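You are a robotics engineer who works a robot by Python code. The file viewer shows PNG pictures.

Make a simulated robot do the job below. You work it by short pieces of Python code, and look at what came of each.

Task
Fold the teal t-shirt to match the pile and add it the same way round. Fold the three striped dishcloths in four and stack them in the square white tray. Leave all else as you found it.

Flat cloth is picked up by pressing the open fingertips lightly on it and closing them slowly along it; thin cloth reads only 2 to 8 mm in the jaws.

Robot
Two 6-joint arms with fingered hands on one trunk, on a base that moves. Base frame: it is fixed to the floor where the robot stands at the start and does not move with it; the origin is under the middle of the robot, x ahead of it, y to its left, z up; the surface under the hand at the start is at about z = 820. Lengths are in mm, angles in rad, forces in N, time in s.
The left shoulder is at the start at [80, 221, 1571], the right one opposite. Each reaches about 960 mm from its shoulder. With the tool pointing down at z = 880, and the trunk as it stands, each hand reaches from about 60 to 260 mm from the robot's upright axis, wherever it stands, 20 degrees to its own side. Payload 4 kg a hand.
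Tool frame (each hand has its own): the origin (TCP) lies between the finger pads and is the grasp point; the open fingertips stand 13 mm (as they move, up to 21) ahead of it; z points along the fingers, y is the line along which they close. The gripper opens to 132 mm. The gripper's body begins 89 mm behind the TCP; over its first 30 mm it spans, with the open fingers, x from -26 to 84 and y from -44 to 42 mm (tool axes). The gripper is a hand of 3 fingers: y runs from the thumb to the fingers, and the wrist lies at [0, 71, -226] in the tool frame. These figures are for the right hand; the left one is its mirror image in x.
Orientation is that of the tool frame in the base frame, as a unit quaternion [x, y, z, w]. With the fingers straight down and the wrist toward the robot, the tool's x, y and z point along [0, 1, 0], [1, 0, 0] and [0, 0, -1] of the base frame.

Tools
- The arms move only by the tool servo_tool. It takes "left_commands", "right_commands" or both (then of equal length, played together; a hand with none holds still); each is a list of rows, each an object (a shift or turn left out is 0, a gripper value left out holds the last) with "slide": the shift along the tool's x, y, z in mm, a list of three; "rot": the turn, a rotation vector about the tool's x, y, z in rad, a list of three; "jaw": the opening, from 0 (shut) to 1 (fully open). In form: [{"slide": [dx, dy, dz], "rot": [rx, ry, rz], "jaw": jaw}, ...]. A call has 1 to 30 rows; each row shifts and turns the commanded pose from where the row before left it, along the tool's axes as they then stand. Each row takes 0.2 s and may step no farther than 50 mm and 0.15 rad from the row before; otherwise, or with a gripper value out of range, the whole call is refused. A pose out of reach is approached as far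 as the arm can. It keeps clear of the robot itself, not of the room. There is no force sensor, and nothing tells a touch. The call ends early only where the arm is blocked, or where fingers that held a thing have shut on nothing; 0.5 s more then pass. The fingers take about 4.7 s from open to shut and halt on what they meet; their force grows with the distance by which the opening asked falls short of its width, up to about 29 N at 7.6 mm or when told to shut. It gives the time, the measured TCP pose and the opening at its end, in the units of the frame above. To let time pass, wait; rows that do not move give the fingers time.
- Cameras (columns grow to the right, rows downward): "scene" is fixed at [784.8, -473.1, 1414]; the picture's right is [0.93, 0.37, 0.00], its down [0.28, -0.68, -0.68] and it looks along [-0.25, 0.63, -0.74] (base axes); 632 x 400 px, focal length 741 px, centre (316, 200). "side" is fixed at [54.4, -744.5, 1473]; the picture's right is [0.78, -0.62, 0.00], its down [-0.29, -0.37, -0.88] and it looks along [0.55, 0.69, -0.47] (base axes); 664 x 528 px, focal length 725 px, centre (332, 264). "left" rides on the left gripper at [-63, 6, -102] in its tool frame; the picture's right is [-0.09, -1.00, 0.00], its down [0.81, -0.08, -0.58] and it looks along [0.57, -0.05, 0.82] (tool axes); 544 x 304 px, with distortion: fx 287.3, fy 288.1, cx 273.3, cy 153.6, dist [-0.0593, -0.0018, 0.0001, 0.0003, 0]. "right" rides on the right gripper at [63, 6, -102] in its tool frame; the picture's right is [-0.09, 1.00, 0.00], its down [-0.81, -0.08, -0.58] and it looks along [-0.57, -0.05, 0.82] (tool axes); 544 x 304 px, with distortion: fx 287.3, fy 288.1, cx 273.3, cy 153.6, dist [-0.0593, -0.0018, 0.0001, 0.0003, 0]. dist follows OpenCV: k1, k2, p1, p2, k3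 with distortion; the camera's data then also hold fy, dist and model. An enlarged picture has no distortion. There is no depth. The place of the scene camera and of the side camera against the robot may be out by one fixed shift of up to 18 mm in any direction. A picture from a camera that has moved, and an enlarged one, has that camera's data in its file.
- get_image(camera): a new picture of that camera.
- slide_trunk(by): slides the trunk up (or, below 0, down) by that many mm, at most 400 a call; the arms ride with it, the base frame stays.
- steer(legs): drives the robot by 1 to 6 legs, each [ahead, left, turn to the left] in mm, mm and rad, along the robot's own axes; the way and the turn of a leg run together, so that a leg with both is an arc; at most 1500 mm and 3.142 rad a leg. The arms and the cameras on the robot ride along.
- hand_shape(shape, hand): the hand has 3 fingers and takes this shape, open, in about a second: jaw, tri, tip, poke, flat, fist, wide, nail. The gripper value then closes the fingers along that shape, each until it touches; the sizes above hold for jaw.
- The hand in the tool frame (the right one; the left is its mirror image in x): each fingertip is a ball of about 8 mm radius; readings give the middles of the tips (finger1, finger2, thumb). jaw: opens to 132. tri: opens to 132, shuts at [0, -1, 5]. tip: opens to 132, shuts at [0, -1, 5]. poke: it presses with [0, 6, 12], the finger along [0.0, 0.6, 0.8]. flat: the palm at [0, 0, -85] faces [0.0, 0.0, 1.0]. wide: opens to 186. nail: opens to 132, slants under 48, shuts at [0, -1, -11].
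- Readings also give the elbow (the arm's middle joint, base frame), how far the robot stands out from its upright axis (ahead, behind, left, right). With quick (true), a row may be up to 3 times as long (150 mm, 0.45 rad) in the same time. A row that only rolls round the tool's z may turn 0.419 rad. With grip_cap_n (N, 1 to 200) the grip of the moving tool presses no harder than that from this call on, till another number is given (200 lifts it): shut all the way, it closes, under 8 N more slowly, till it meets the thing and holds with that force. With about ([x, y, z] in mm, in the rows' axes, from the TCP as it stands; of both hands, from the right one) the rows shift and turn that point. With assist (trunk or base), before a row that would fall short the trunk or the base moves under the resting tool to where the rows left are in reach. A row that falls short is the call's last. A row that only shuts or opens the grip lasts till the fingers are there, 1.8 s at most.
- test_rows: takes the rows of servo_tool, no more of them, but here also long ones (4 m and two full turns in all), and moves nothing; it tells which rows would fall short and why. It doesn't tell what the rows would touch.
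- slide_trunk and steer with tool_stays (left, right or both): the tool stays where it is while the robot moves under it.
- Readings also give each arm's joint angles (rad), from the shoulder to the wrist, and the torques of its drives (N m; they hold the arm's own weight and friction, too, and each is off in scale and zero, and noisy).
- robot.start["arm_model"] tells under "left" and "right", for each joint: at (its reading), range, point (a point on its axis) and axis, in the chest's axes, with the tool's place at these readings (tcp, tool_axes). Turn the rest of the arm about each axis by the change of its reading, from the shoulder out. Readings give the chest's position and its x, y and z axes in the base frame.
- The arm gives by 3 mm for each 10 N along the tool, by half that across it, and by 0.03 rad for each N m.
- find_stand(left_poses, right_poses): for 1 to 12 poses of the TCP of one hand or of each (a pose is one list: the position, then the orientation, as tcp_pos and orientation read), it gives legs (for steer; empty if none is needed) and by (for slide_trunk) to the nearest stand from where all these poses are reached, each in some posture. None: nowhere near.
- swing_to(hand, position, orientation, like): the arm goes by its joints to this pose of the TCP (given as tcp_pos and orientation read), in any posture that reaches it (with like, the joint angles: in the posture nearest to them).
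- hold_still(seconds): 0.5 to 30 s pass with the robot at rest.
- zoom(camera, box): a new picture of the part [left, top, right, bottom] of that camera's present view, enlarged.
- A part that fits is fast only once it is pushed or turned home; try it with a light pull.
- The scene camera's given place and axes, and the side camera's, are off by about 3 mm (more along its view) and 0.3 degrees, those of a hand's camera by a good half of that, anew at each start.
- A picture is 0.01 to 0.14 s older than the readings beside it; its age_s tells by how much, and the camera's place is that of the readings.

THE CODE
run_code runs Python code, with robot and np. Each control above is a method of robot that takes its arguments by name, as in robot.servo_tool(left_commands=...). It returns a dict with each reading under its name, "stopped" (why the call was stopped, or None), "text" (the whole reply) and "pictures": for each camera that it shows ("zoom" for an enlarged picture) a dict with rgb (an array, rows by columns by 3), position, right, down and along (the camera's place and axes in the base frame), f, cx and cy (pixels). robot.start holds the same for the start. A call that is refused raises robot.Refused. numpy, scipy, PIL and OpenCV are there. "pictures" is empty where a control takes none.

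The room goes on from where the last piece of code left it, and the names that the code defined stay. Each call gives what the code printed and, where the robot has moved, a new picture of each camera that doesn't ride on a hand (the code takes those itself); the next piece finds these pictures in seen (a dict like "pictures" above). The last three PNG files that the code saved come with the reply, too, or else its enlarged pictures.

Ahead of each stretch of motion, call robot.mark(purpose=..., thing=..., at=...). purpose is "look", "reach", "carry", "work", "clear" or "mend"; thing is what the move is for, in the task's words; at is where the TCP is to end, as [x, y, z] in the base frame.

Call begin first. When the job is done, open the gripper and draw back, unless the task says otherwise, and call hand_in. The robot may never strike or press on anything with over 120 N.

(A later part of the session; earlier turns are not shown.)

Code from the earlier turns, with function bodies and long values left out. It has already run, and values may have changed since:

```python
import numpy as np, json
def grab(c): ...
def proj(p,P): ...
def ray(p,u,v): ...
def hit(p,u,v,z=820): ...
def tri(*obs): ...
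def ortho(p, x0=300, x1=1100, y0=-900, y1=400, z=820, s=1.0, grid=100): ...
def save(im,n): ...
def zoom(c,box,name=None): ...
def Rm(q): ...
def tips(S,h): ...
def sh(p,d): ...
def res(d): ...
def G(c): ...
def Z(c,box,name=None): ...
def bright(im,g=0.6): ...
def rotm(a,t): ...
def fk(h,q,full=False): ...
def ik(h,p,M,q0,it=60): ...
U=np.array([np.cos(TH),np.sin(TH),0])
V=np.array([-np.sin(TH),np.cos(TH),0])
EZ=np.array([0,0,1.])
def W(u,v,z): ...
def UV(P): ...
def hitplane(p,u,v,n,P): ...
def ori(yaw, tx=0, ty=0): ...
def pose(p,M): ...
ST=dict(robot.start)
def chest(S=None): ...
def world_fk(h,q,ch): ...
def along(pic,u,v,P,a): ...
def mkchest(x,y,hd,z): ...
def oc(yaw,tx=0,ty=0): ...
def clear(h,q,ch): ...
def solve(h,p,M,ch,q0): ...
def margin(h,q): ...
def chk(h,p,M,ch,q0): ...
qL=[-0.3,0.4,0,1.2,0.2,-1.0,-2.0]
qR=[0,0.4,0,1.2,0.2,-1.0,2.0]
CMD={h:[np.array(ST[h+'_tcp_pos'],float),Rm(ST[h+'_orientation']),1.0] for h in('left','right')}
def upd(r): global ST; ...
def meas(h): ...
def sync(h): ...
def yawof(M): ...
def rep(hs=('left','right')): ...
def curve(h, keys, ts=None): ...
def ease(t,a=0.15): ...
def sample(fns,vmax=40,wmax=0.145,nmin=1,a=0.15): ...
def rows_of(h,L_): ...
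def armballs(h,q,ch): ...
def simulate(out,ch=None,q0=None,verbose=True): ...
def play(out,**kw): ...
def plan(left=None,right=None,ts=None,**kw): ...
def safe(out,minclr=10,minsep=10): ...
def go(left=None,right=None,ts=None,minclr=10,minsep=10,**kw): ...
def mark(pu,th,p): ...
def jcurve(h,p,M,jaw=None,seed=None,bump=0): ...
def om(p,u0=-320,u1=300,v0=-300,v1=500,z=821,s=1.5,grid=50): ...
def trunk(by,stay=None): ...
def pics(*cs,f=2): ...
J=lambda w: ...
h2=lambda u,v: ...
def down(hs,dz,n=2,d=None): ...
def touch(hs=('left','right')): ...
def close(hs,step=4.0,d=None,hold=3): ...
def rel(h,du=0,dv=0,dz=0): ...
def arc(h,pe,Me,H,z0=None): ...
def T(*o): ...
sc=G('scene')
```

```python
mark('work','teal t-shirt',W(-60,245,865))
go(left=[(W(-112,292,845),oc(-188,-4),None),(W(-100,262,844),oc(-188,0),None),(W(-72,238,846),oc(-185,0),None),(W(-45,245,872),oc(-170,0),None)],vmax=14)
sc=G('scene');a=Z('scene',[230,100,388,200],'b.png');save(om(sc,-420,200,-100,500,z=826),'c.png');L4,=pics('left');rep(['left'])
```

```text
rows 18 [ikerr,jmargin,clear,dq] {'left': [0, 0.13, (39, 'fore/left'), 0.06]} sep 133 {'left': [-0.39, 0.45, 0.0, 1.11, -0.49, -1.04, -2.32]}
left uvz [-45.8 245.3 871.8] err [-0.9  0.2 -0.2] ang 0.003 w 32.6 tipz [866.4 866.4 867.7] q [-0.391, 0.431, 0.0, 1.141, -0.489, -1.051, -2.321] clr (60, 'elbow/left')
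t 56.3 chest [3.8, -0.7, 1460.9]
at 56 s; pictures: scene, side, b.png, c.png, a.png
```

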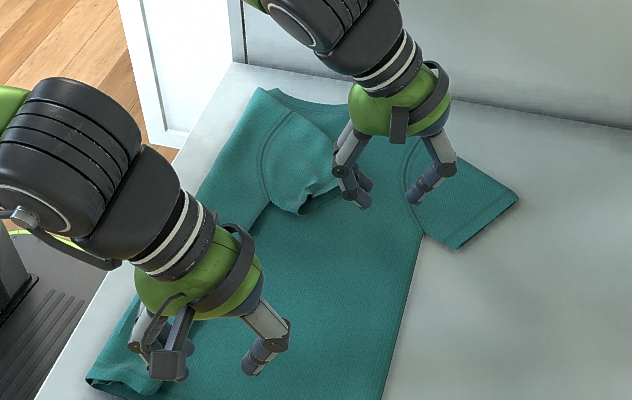

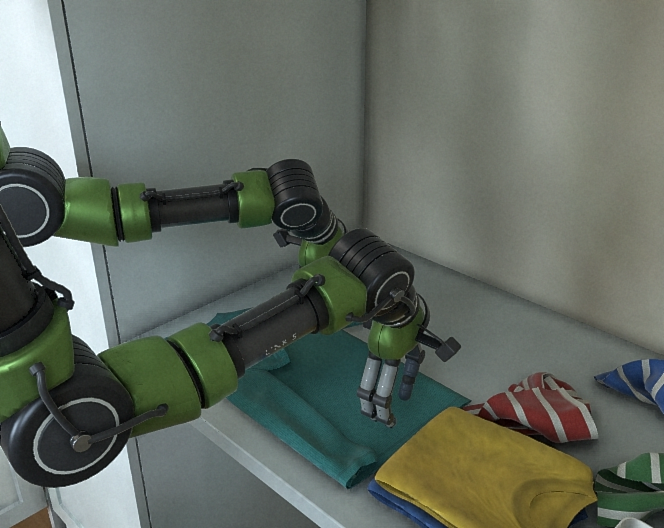

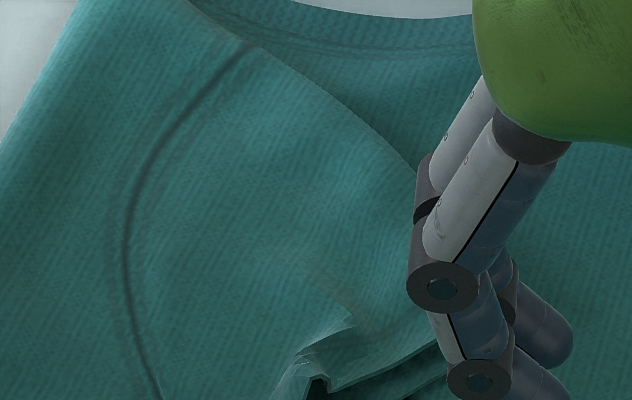

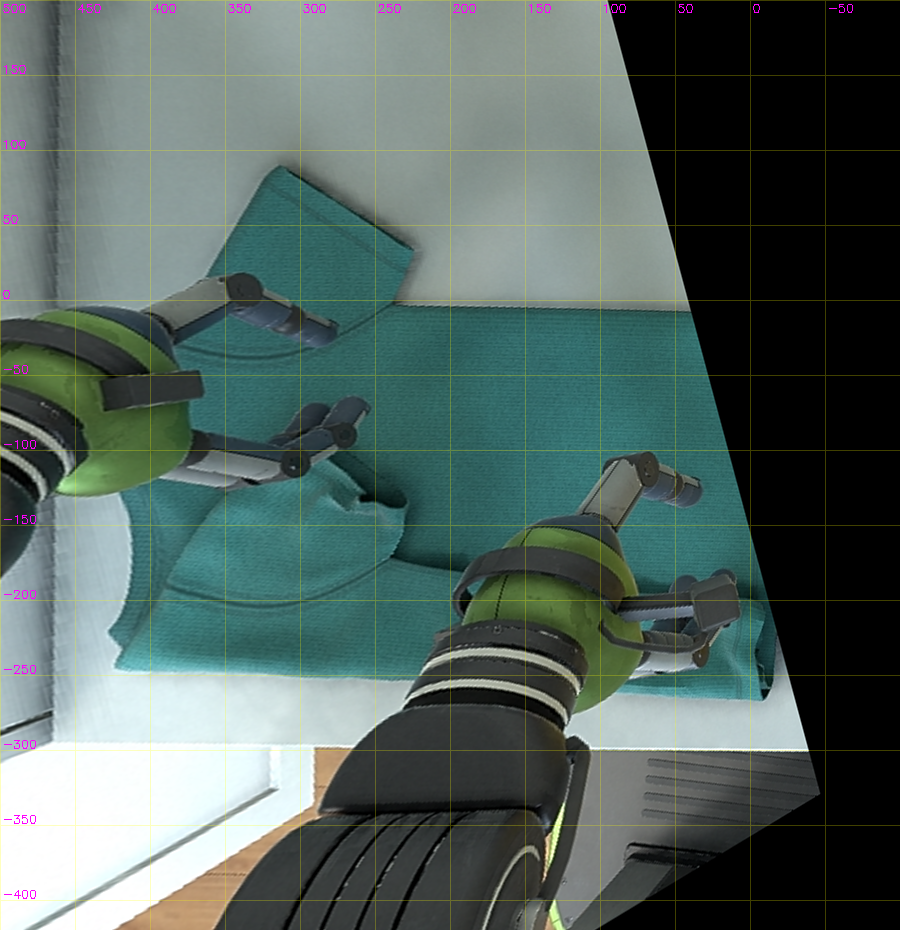

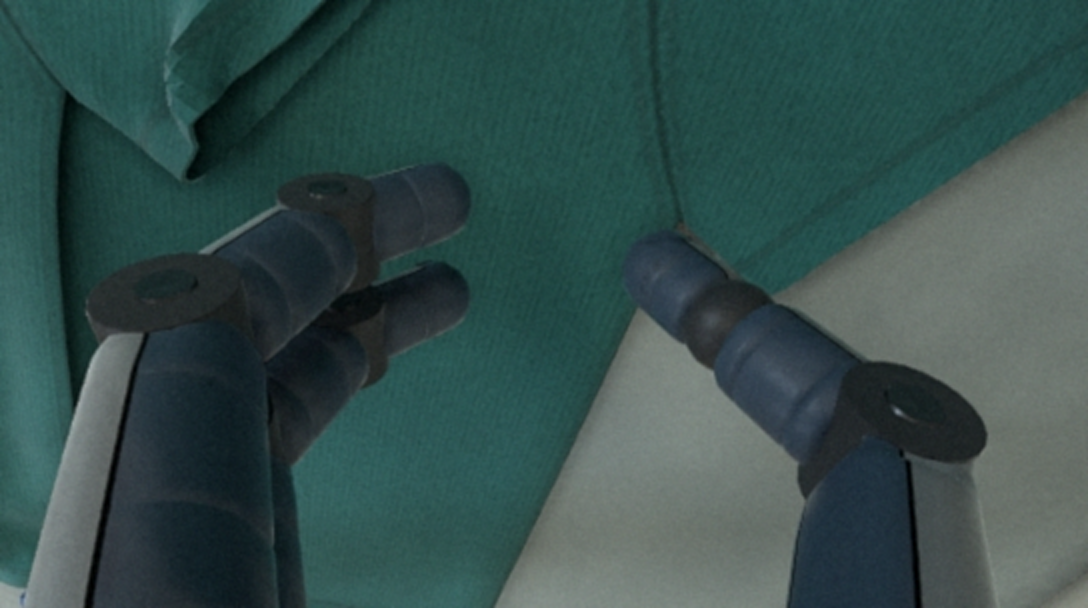

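```python
sd=G('side')
print(UV(hit(sc,519,199,824)),UV(hit(sc,458,249,824)),UV(hit(sd,349,293,824)),UV(hit(sd,470,400,823)))
for by in (-20,-32):
  for zz in (1400,1360,1320,1280):
    ch=mkchest(-2,by,0,zz)
    print(by,zz,[(yw,)+chk('left',W(72,311,835),oc(yw,-4),ch,qL)[1:] for yw in(-140,-150,-160)],chk('right',W(-27,12,835),oc(-172,-4),ch,qR)[1:],chk('right',W(-120,12,850),oc(-172,35),ch,qR)[1:],chk('left',W(-190,312,850),oc(-175,35),ch,qL)[1:])
```

```text
[ 90.7 314.5 824. ] [ 35.5 227.1 824. ] [ 87.7 315.6 824. ] [-11.5 -15.9 823. ]
-20 1400 [(-140, 8, np.float64(0.03), (25, 'elbow/left')), (-150, 1, np.float64(0.18), (19, 'elbow/left')), (-160, 0, np.float64(0.41), (9, 'elbow/left'))] (0, np.float64(0.1), (196, 'fore/top')) (0, np.float64(0.67), (117, 'wrist/top')) (0, np.float64(0.71), (76, 'cam/left'))
-20 1360 [(-140, 0, np.float64(0.51), (16, 'elbow/left')), (-150, 0, np.float64(0.61), (9, 'elbow/left')), (-160, 0, np.float64(0.64), (4, 'elbow/left'))] (0, np.float64(0.08), (168, 'fore/top')) (0, np.float64(0.5), (120, 'wrist/top')) (0, np.float64(0.59), (76, 'cam/left'))
-20 1320 [(-140, 0, np.float64(0.71), (13, 'elbow/left')), (-150, 0, np.float64(0.77), (8, 'elbow/left')), (-160, 0, np.float64(0.58), (2, 'elbow/left'))] (0, np.float64(0.06), (143, 'fore/top')) (0, np.float64(0.38), (122, 'wrist/top')) (0, np.float64(0.48), (76, 'cam/left'))
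-20 1280 [(-140, 0, np.float64(0.64), (12, 'elbow/left')), (-150, 0, np.float64(0.7), (7, 'elbow/left')), (-160, 0, np.float64(0.53), (2, 'elbow/left'))] (0, np.float64(0.05), (120, 'fore/top')) (0, np.float64(0.29), (122, 'fore/top')) (0, np.float64(0.38), (76, 'cam/left'))
-32 1400 [(-140, 5, np.float64(0.08), (30, 'elbow/left')), (-150, 0, np.float64(0.28), (22, 'elbow/left')), (-160, 0, np.float64(0.44), (14, 'elbow/left'))] (0, np.float64(0.07), (196, 'fore/top')) (0, np.float64(0.6), (118, 'wrist/top')) (0, np.float64(0.69), (76, 'cam/left'))
-32 1360 [(-140, 0, np.float64(0.54), (21, 'elbow/left')), (-150, 0, np.float64(0.63), (15, 'elbow/left')), (-160, 0, np.float64(0.61), (10, 'elbow/left'))] (0, np.float64(0.06), (169, 'fore/top')) (0, np.float64(0.44), (121, 'wrist/top')) (0, np.float64(0.57), (76, 'cam/left'))
-32 1320 [(-140, 0, np.float64(0.73), (18, 'elbow/left')), (-150, 0, np.float64(0.75), (13, 'elbow/left')), (-160, 0, np.float64(0.55), (8, 'elbow/left'))] (0, np.float64(0.04), (143, 'fore/top')) (0, np.float64(0.32), (123, 'wrist/top')) (0, np.float64(0.46), (76, 'cam/left'))
-32 1280 [(-140, 0, np.float64(0.64), (18, 'elbow/left')), (-150, 0, np.float64(0.69), (13, 'elbow/left')), (-160, 0, np.float64(0.51), (9, 'elbow/left'))] (0, np.float64(0.03), (121, 'fore/top')) (0, np.float64(0.24), (122, 'fore/top')) (0, np.float64(0.36), (76, 'cam/left'))
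at 56 s; pictures: none, as the robot has not moved
```

```python
mark('reach','teal t-shirt',W(72,311,845))
before={h:meas(h)[0] for h in CMD}
r=upd(robot.steer(legs=[[0,-30,0]]));print(r['robot x, y, heading'])
for h in CMD: CMD[h][0]=CMD[h][0]+meas(h)[0]-before[h]
hd=r['robot x, y, heading'][2]
for h in CMD: sync(h)
rep()
yl=-156;nl=np.cos(np.radians(yl))*U+np.sin(np.radians(yl))*V
gL=W(89,315,0)+nl*17;gR=W(-11-17,13,0)
go(left=[(W(0,290,925),oc(-160,-4),J(26))],right=[(gR+EZ*925,oc(-167,-4),J(26))],vmax=35)
trunk(-80)
go(left=[((W(0,290,0)+gL)/2+EZ*852,oc(-158,-4),None),(gL+EZ*846,oc(yl,-4),None)],vmax=25);rep()
L5,R5=pics('left','right');save(om(G('scene'),-420,200,-100,500,z=824),'c.png')
```

```text
[-1.6, -32.2, 0.001]
left uvz [-49.6 213.7 872.1] err [0. 0. 0.] ang 0.0 w 32.6 tipz [866.7 866.7 868. ] q [-0.391, 0.433, 0.0, 1.141, -0.489, -1.051, -2.323] clr (80, 'elbow/left')
right uvz [-151.1  -16.7  876.1] err [0. 0. 0.] ang 0.0 w 39.6 tipz [871.5 870.5 871.9] q [0.009, 0.101, 0.0, 1.613, 0.229, -1.045, 2.789] clr (228, 'fore/top')
t 57.8 chest [3.8, -33.4, 1460.9]
rows 5 [ikerr,jmargin,clear,dq] {'left': [0, 0.62, (35, 'elbow/left'), 0.04], 'right': [0, 0.17, (230, 'fore/top'), 0.11]} sep 143 {'left': [-0.22, 0.54, 0.0, 1.13, -0.42, -1.19, -2.39], 'right': [-0.08, 0.51, 0.0, 1.18, 0.18, -1.08, 2.84]}
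rows 4 [ikerr,jmargin,clear,dq] {'left': [0, 0.6, (11, 'elbow/left'), 0.16]} sep 164 {'left': [-0.17, 0.82, 0.0, 0.63, -0.47, -1.0, -2.27]}
left uvz [ 74.  310.7 845.7] err [ 0.2  2.7 -0.3] ang 0.007 w 25.4 tipz [841.9 841.5 839.8] q [-0.161, 0.789, 0.0, 0.702, -0.456, -1.026, -2.288] clr (9, 'elbow/left')
right uvz [-27.2  14.5 845.1] err [0.6 1.6 0.1] ang 0.002 w 26.3 tipz [841.2 841.2 839.5] q [-0.077, 0.497, 0.0, 1.208, 0.178, -1.096, 2.836] clr (185, 'fore/top')
t 63.6 chest [5.1, -30.1, 1380.7]
at 64 s; pictures: scene, side, a.png, b.png, c.png
```

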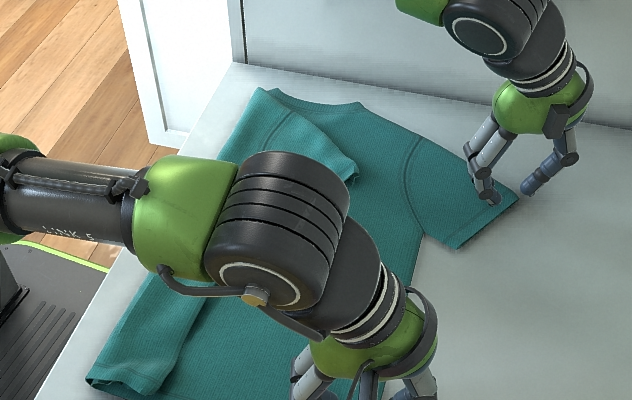

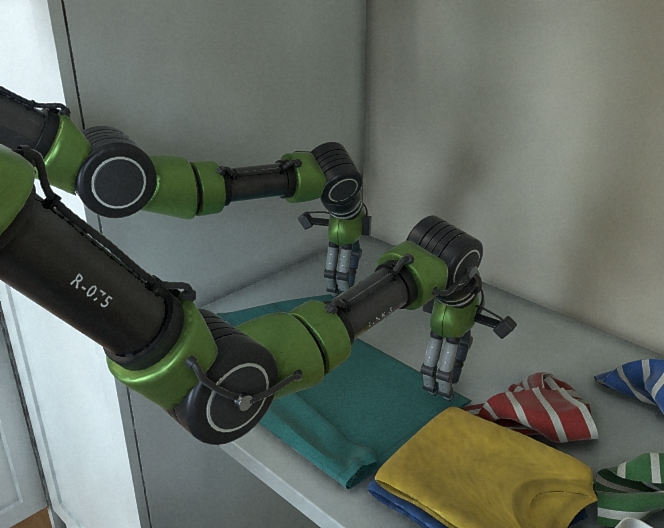

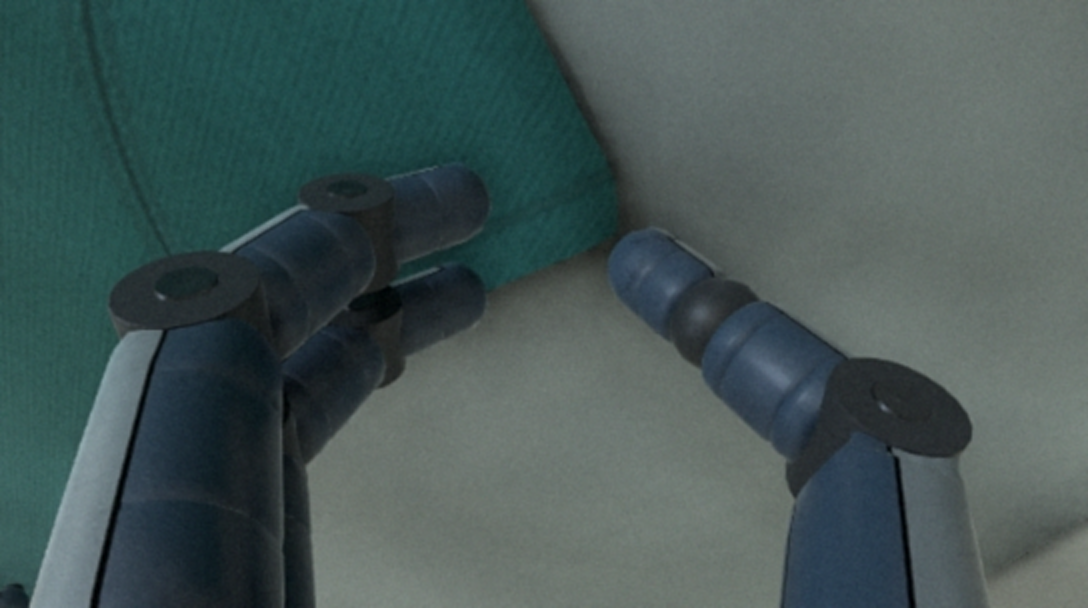

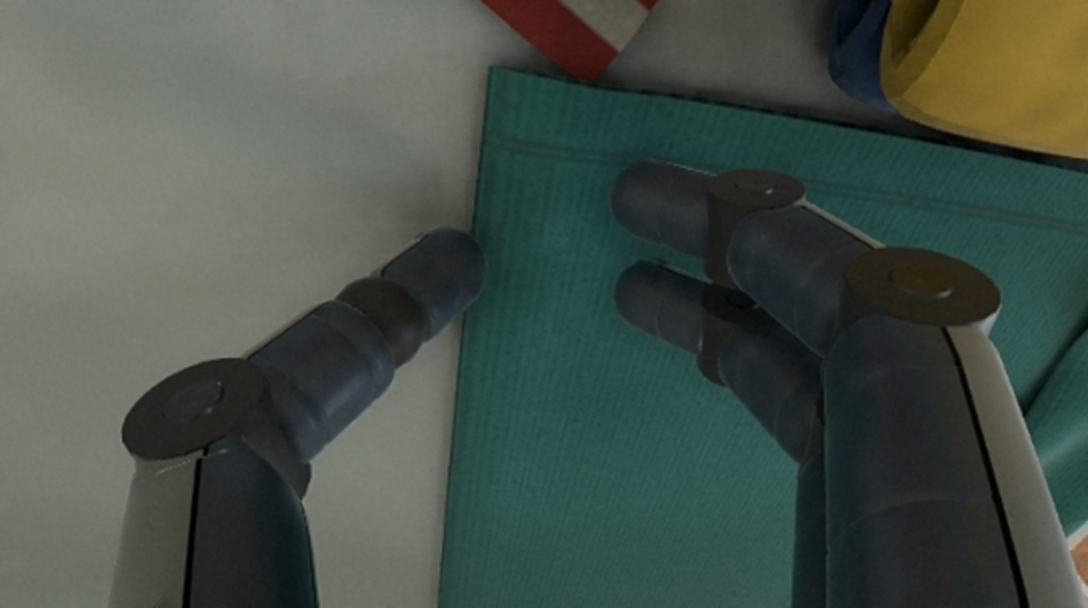

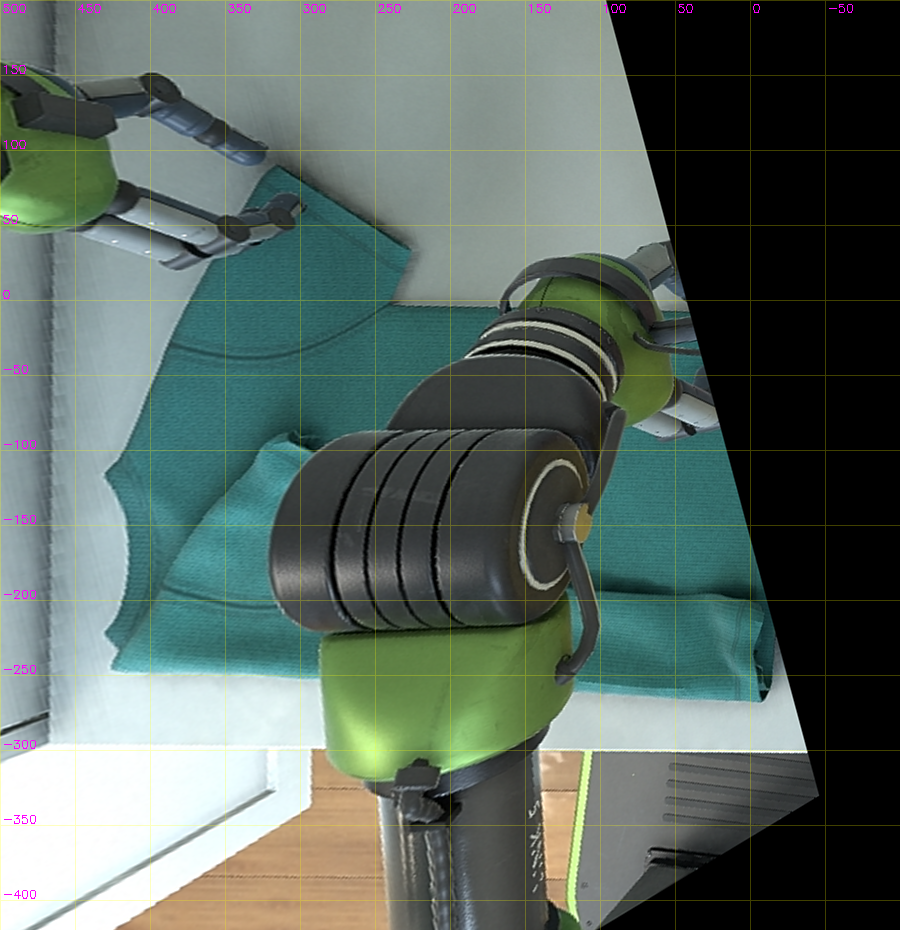

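```python
def feet(h): return [UV(t).tolist() for t in tips(ST,h)]
print('tip',[UV(hit(L5,*h2(*u),824)).tolist() for u in [(618,185),(618,232),(490,292),(530,0)]],feet('left'))
print('edge',[UV(hit(R5,*h2(*u),823)).tolist() for u in [(491,67),(470,280),(440,600)]],feet('right'))
mark('reach','teal t-shirt',gL+EZ*834)
touch()
down(['left','right'],{'left':12,'right':11},4,d={'left':-2*U+0*V,'right':-4*V-1*U});touch()
```

```text
tip [[81.4, 328.2, 824.0], [88.0, 318.3, 824.0], [69.5, 286.5, 824.0], [45.9, 351.5, 824.0]] [[50.9, 312.9, 841.9], [59.8, 291.0, 841.5], [93.8, 318.9, 839.8]]
edge [[-11.7, -20.3, 823.0], [-10.7, 31.6, 823.0], [-7.1, 186.7, 823.0]] [[-45.2, -2.2, 841.2], [-51.0, 21.4, 841.2], [-5.8, 18.7, 839.5]]
left cmdz 846.0 z 845.7 err [ 0.2  2.7 -0.3] tips [[-11.5, 19.9, 5.1], [12.1, 20.7, 5.7], [0.6, -21.8, 4.4]] w 25.4 tq [-1.76, 22.12, -0.65, 7.31, -0.53, 0.31, 0.13]
right cmdz 845.0 z 845.1 err [0.6 1.6 0.1] tips [[12.2, 21.0, 5.3], [-12.1, 21.3, 5.3], [0.8, -22.1, 4.1]] w 26.3 tq [0.78, 19.15, -2.02, 5.41, 0.38, 0.27, -0.14]
left cmdz 834.0 z 836.4 err [0.8 2.  2.4] tips [[-11.5, 19.9, 5.1], [12.1, 20.7, 5.7], [0.6, -21.8, 4.4]] w 25.4 tq [-1.73, 20.18, -0.86, 6.15, -0.33, 0.23, 0.13]
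right cmdz 834.0 z 835.8 err [0.3 2.2 1.8] tips [[12.2, 21.0, 5.3], [-12.1, 21.3, 5.3], [0.8, -22.1, 4.1]] w 26.3 tq [1.78, 17.86, -1.89, 4.23, 0.2, 0.16, -0.29]
at 65 s; pictures: scene, side
```

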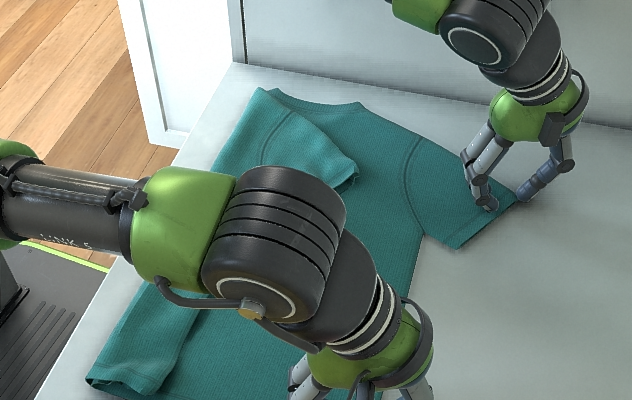

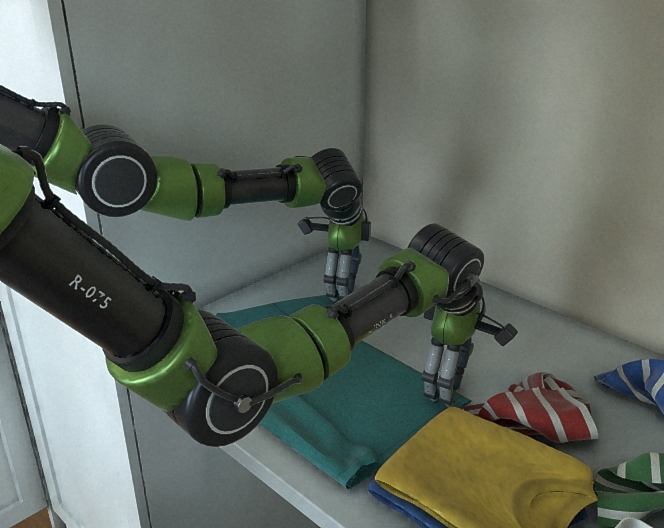

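```python
def ydir(h):
    y=CMD[h][1][:,1].copy();y[2]=0;return y/np.linalg.norm(y)
close(['left','right'],step=3.5,d={h:ydir(h)*8-EZ*1.0 for h in CMD},hold=2);touch()
L5,R5=pics('left','right');save(om(G('scene'),-420,200,-100,500,z=824),'c.png')
```

```text
left cmdz 833.0 z 833.7 err [-0.1  1.7  0.7] tips [[-12.1, 7.4, 2.9], [11.6, 5.3, 1.7], [-0.3, -2.3, -0.5]] w 6.4 tq [-1.22, 20.25, -1.15, 6.88, -0.36, 0.14, 0.07]
right cmdz 833.0 z 833.2 err [0.4 2.1 0.2] tips [[12.2, 7.5, 2.8], [-12.4, 6.4, 3.7], [0.5, -4.7, -1.3]] w 9.2 tq [1.08, 18.16, -1.43, 5.22, 0.36, 0.04, -0.12]
at 67 s; pictures: scene, side, a.png, b.png, c.png
```

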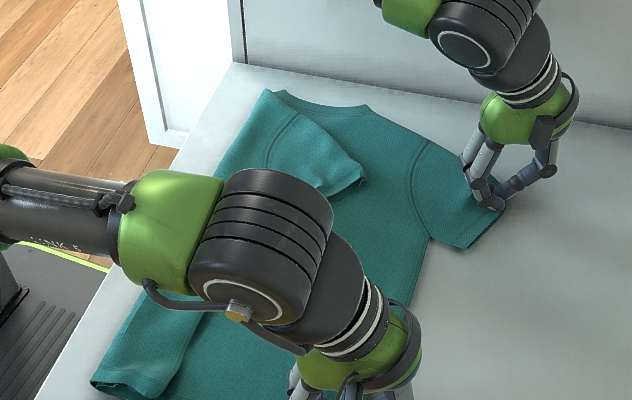

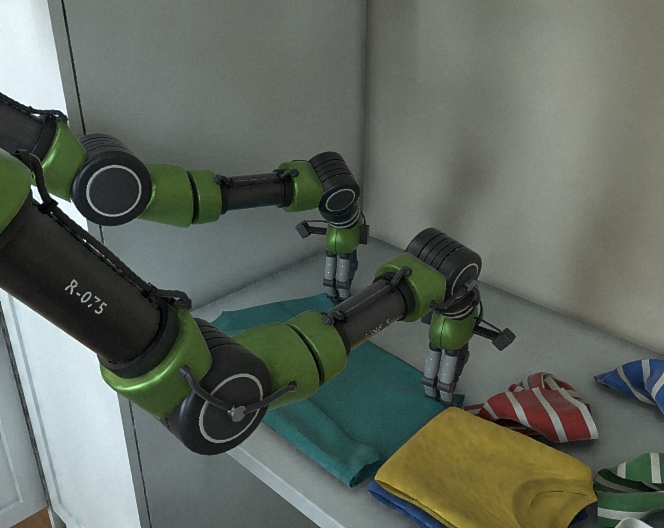

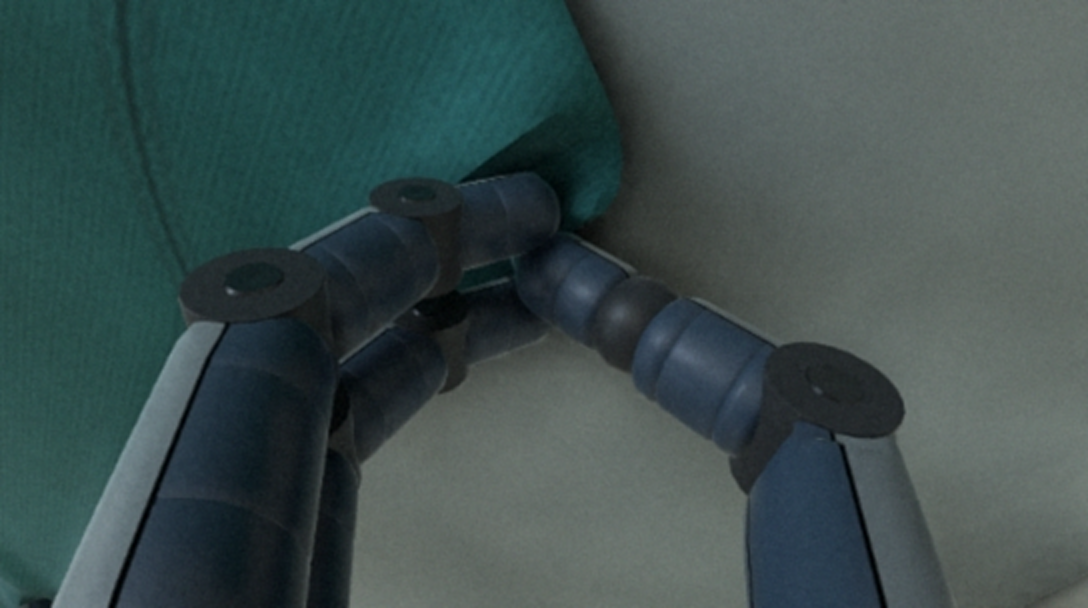

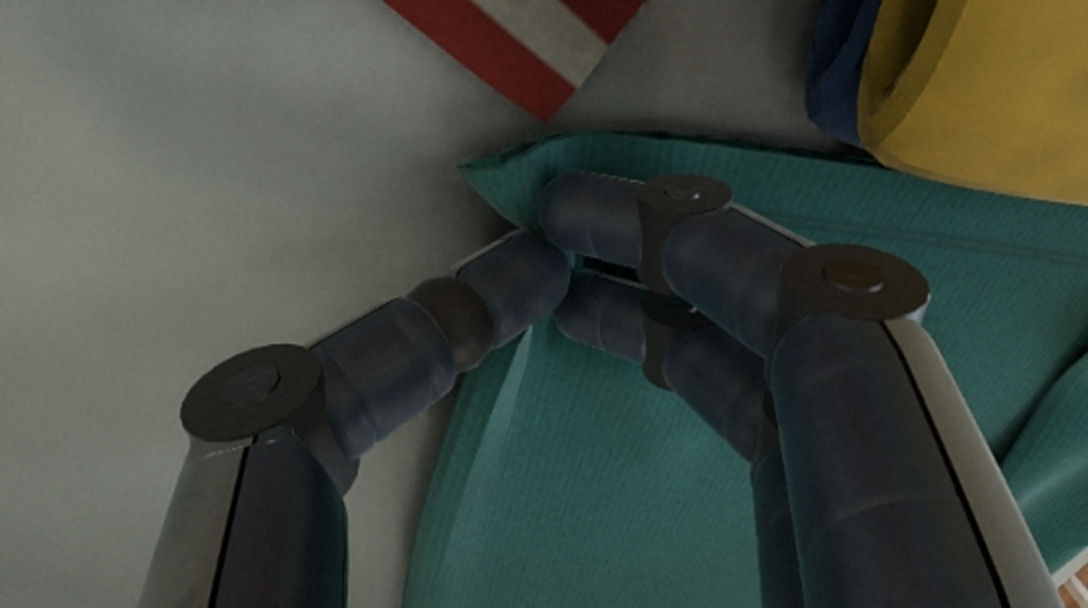

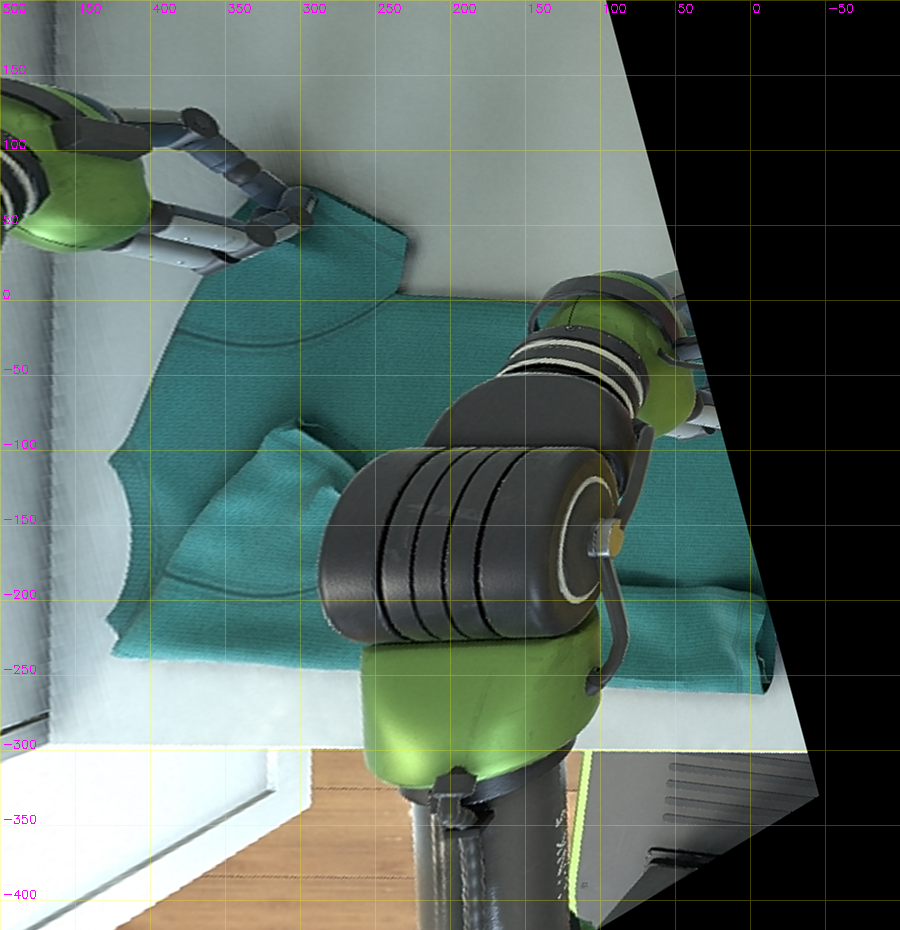

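```python
mark('work','teal t-shirt',rel('left',-10,0,35))
go(left=[(rel('left',-10,0,35),None,None)],right=[(rel('right',-5,0,20),None,None)],vmax=10);rep()
L5,R5=pics('left','right')
```

```text
rows 5 [ikerr,jmargin,clear,dq] {'left': [0, 0.65, (11, 'elbow/left'), 0.06], 'right': [0, 0.17, (179, 'fore/top'), 0.02]} sep 195 {'left': [-0.18, 0.72, 0.0, 0.88, -0.44, -1.14, -2.33], 'right': [-0.06, 0.47, 0.0, 1.27, 0.19, -1.14, 2.83]}
left uvz [ 54.1 306.6 868. ] err [-0.3  1.7  0. ] ang 0.007 w 6.2 tipz [865.5 866.8 868.3] q [-0.176, 0.695, 0.0, 0.937, -0.431, -1.161, -2.342] clr (10, 'elbow/left')
right uvz [-41.3   9.  852.6] err [ 0.3  1.8 -0.4] ang 0.001 w 9.0 tipz [850.3 849.4 853.6] q [-0.066, 0.456, 0.0, 1.295, 0.182, -1.143, 2.834] clr (183, 'fore/top')
t 68.3 chest [4.9, -30.2, 1380.7]
at 69 s; pictures: scene, side, a.png, b.png
```

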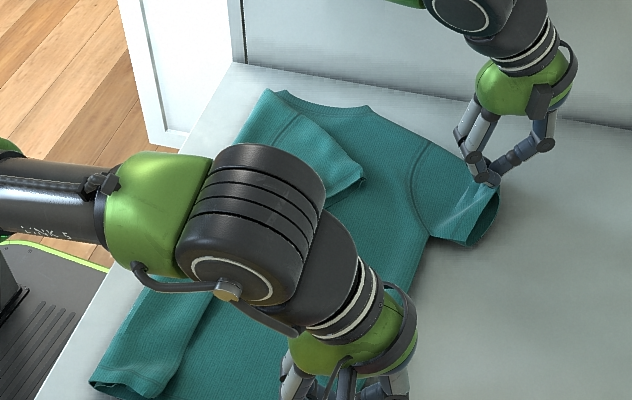

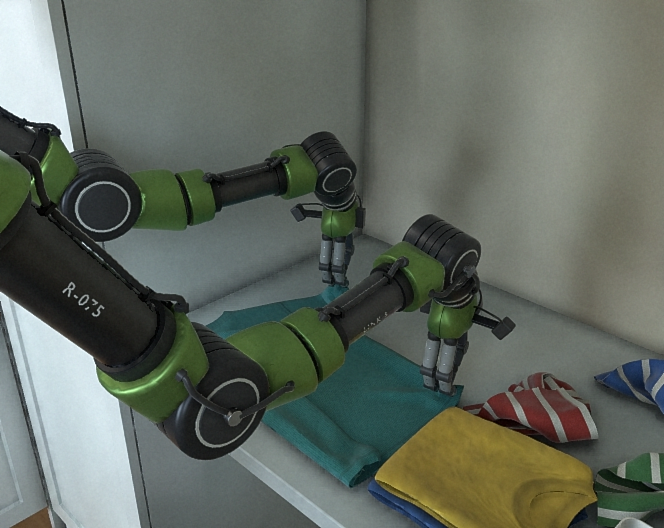

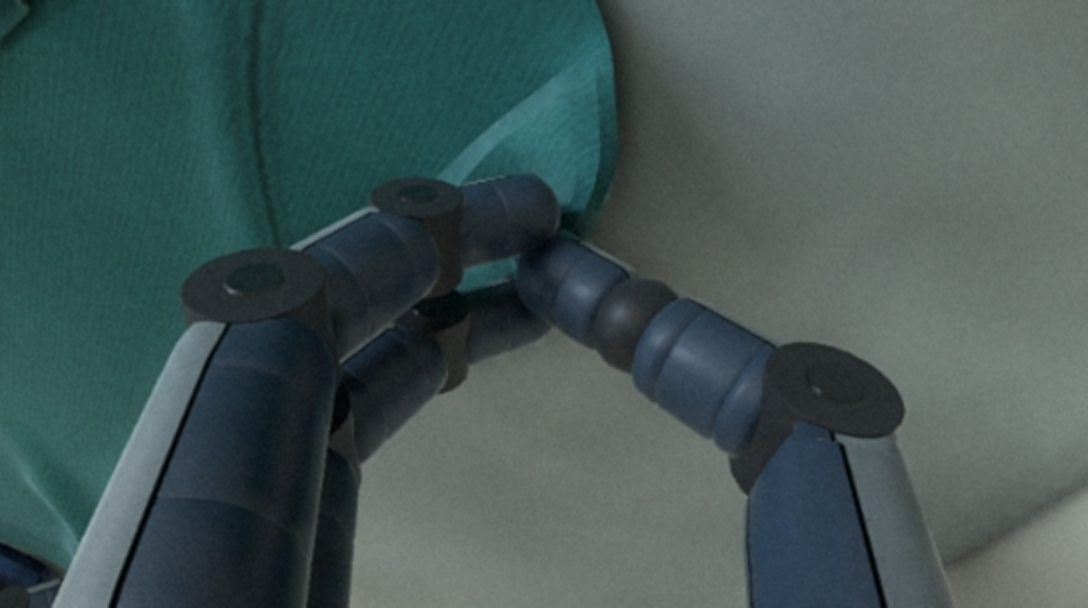

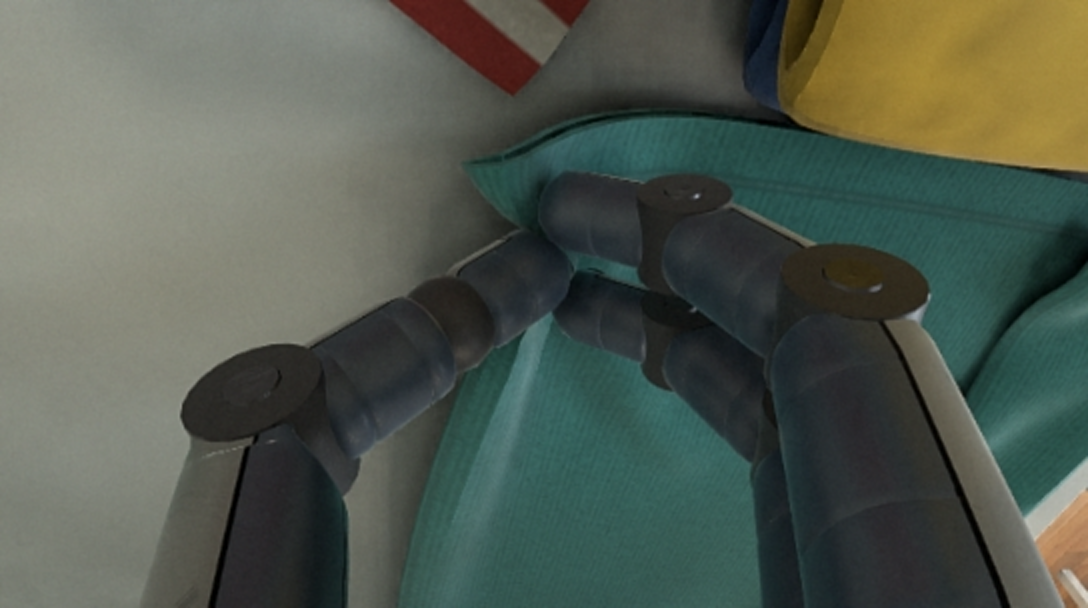

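```python
eL=W(-160,309,860);eR=W(-105,10,849)
out=sample({'left':arc('left',eL,oc(-185,28),62),'right':arc('right',eR,oc(-174,28),14)},vmax=22)
assert safe(out,minclr=8)
mark('work','teal t-shirt',eL);play(out);rep()
L5,R5=pics('left','right');save(om(G('scene'),-420,200,-100,500,z=828),'c.png')
```

```text
rows 17 [ikerr,jmargin,clear,dq] {'left': [0, 0.41, (11, 'elbow/left'), 0.13], 'right': [0, 0.16, (145, 'wrist/top'), 0.06]} sep 195 {'left': [-0.38, -0.23, 0.0, 1.97, -0.64, -0.69, -2.46], 'right': [-0.03, -0.03, 0.0, 1.74, 0.36, -0.56, 2.76]}
left uvz [-159.6  311.   860. ] err [0.2 2.  0. ] ang 0.005 w 5.1 tipz [854.  855.7 861.5] q [-0.377, -0.232, 0.0, 1.972, -0.627, -0.689, -2.466] clr (66, 'cam/left')
right uvz [-105.    12.1  849.4] err [-0.3  2.1  0.4] ang 0.003 w 8.4 tipz [843.4 843.1 852.8] q [-0.03, -0.037, 0.0, 1.752, 0.353, -0.562, 2.766] clr (148, 'wrist/top')
t 73.8 chest [2.1, -30.1, 1380.7]
at 75 s; pictures: scene, side, a.png, b.png, c.png
```

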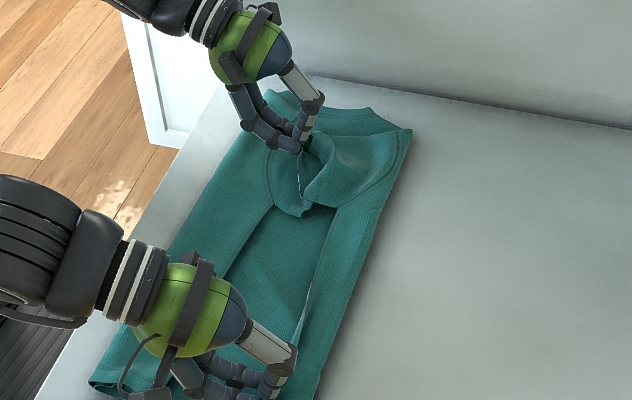

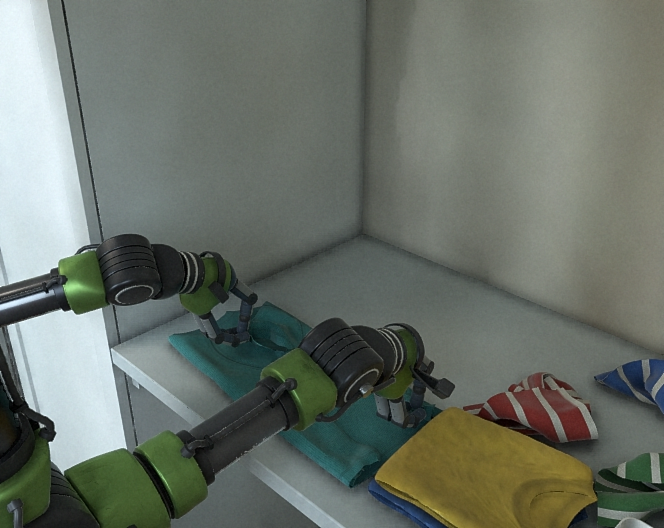

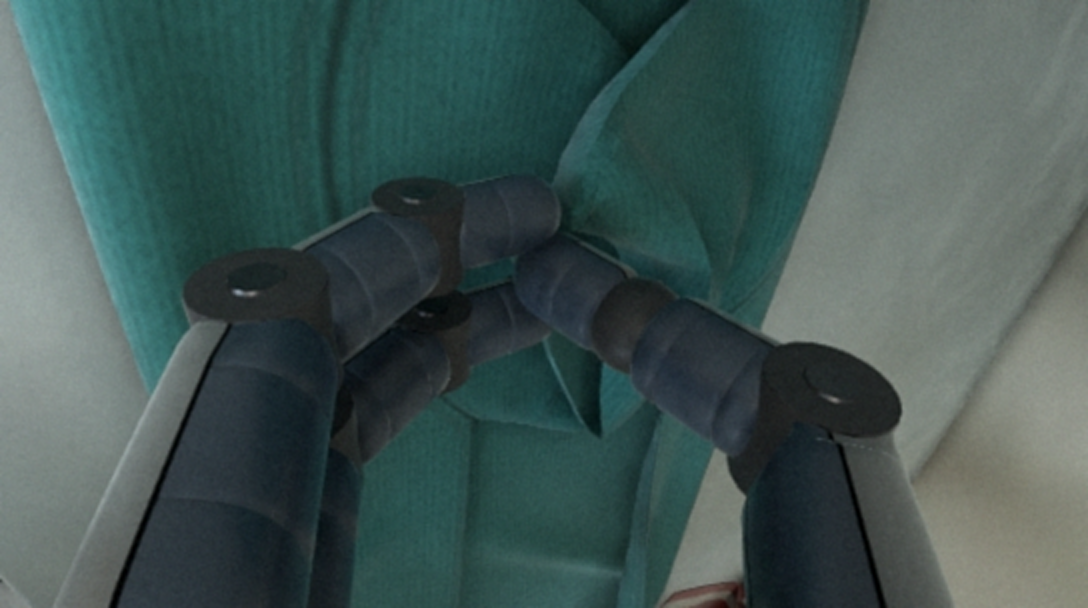

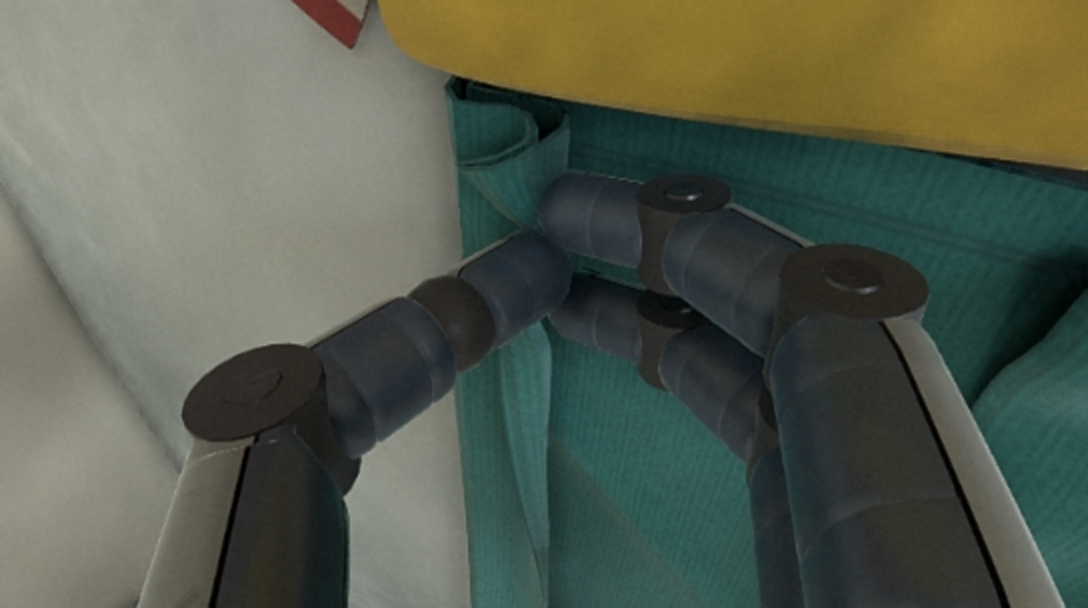

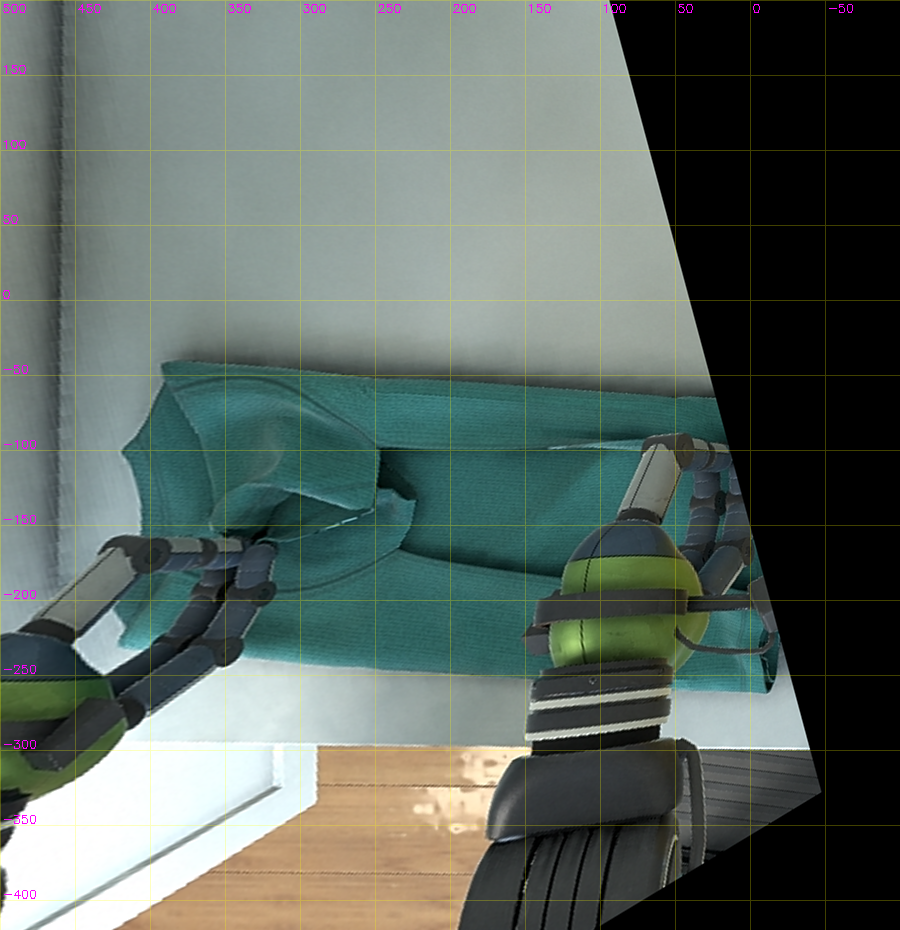

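```python
mark('work','teal t-shirt',W(-187,305,858))
go(left=[(W(-187,305,858),None,None)],right=[(W(-133,10,849),None,None)],vmax=8);rep()
L5,R5=pics('left','right');save(om(G('scene'),-420,200,-100,500,z=828),'c.png')
```

```text
rows 5 [ikerr,jmargin,clear,dq] {'left': [0, 0.55, (69, 'cam/left'), 0.02], 'right': [0, 0.25, (145, 'wrist/top'), 0.02]} sep 222 {'left': [-0.44, -0.28, 0.0, 2.0, -0.71, -0.71, -2.38], 'right': [-0.02, -0.1, 0.0, 1.81, 0.37, -0.57, 2.75]}
left uvz [-186.4  307.   858.2] err [0.4 2.1 0.2] ang 0.005 w 5.1 tipz [853.1 853.9 859.7] q [-0.436, -0.288, 0.0, 2.012, -0.702, -0.712, -2.379] clr (70, 'cam/left')
right uvz [-133.4   12.2  849.3] err [-0.7  2.2  0.3] ang 0.003 w 8.4 tipz [843.3 843.  852.7] q [-0.023, -0.11, 0.0, 1.827, 0.363, -0.567, 2.754] clr (147, 'wrist/top')
t 76.3 chest [1.6, -30.0, 1380.7]
at 77 s; pictures: scene, side, a.png, b.png, c.png
```

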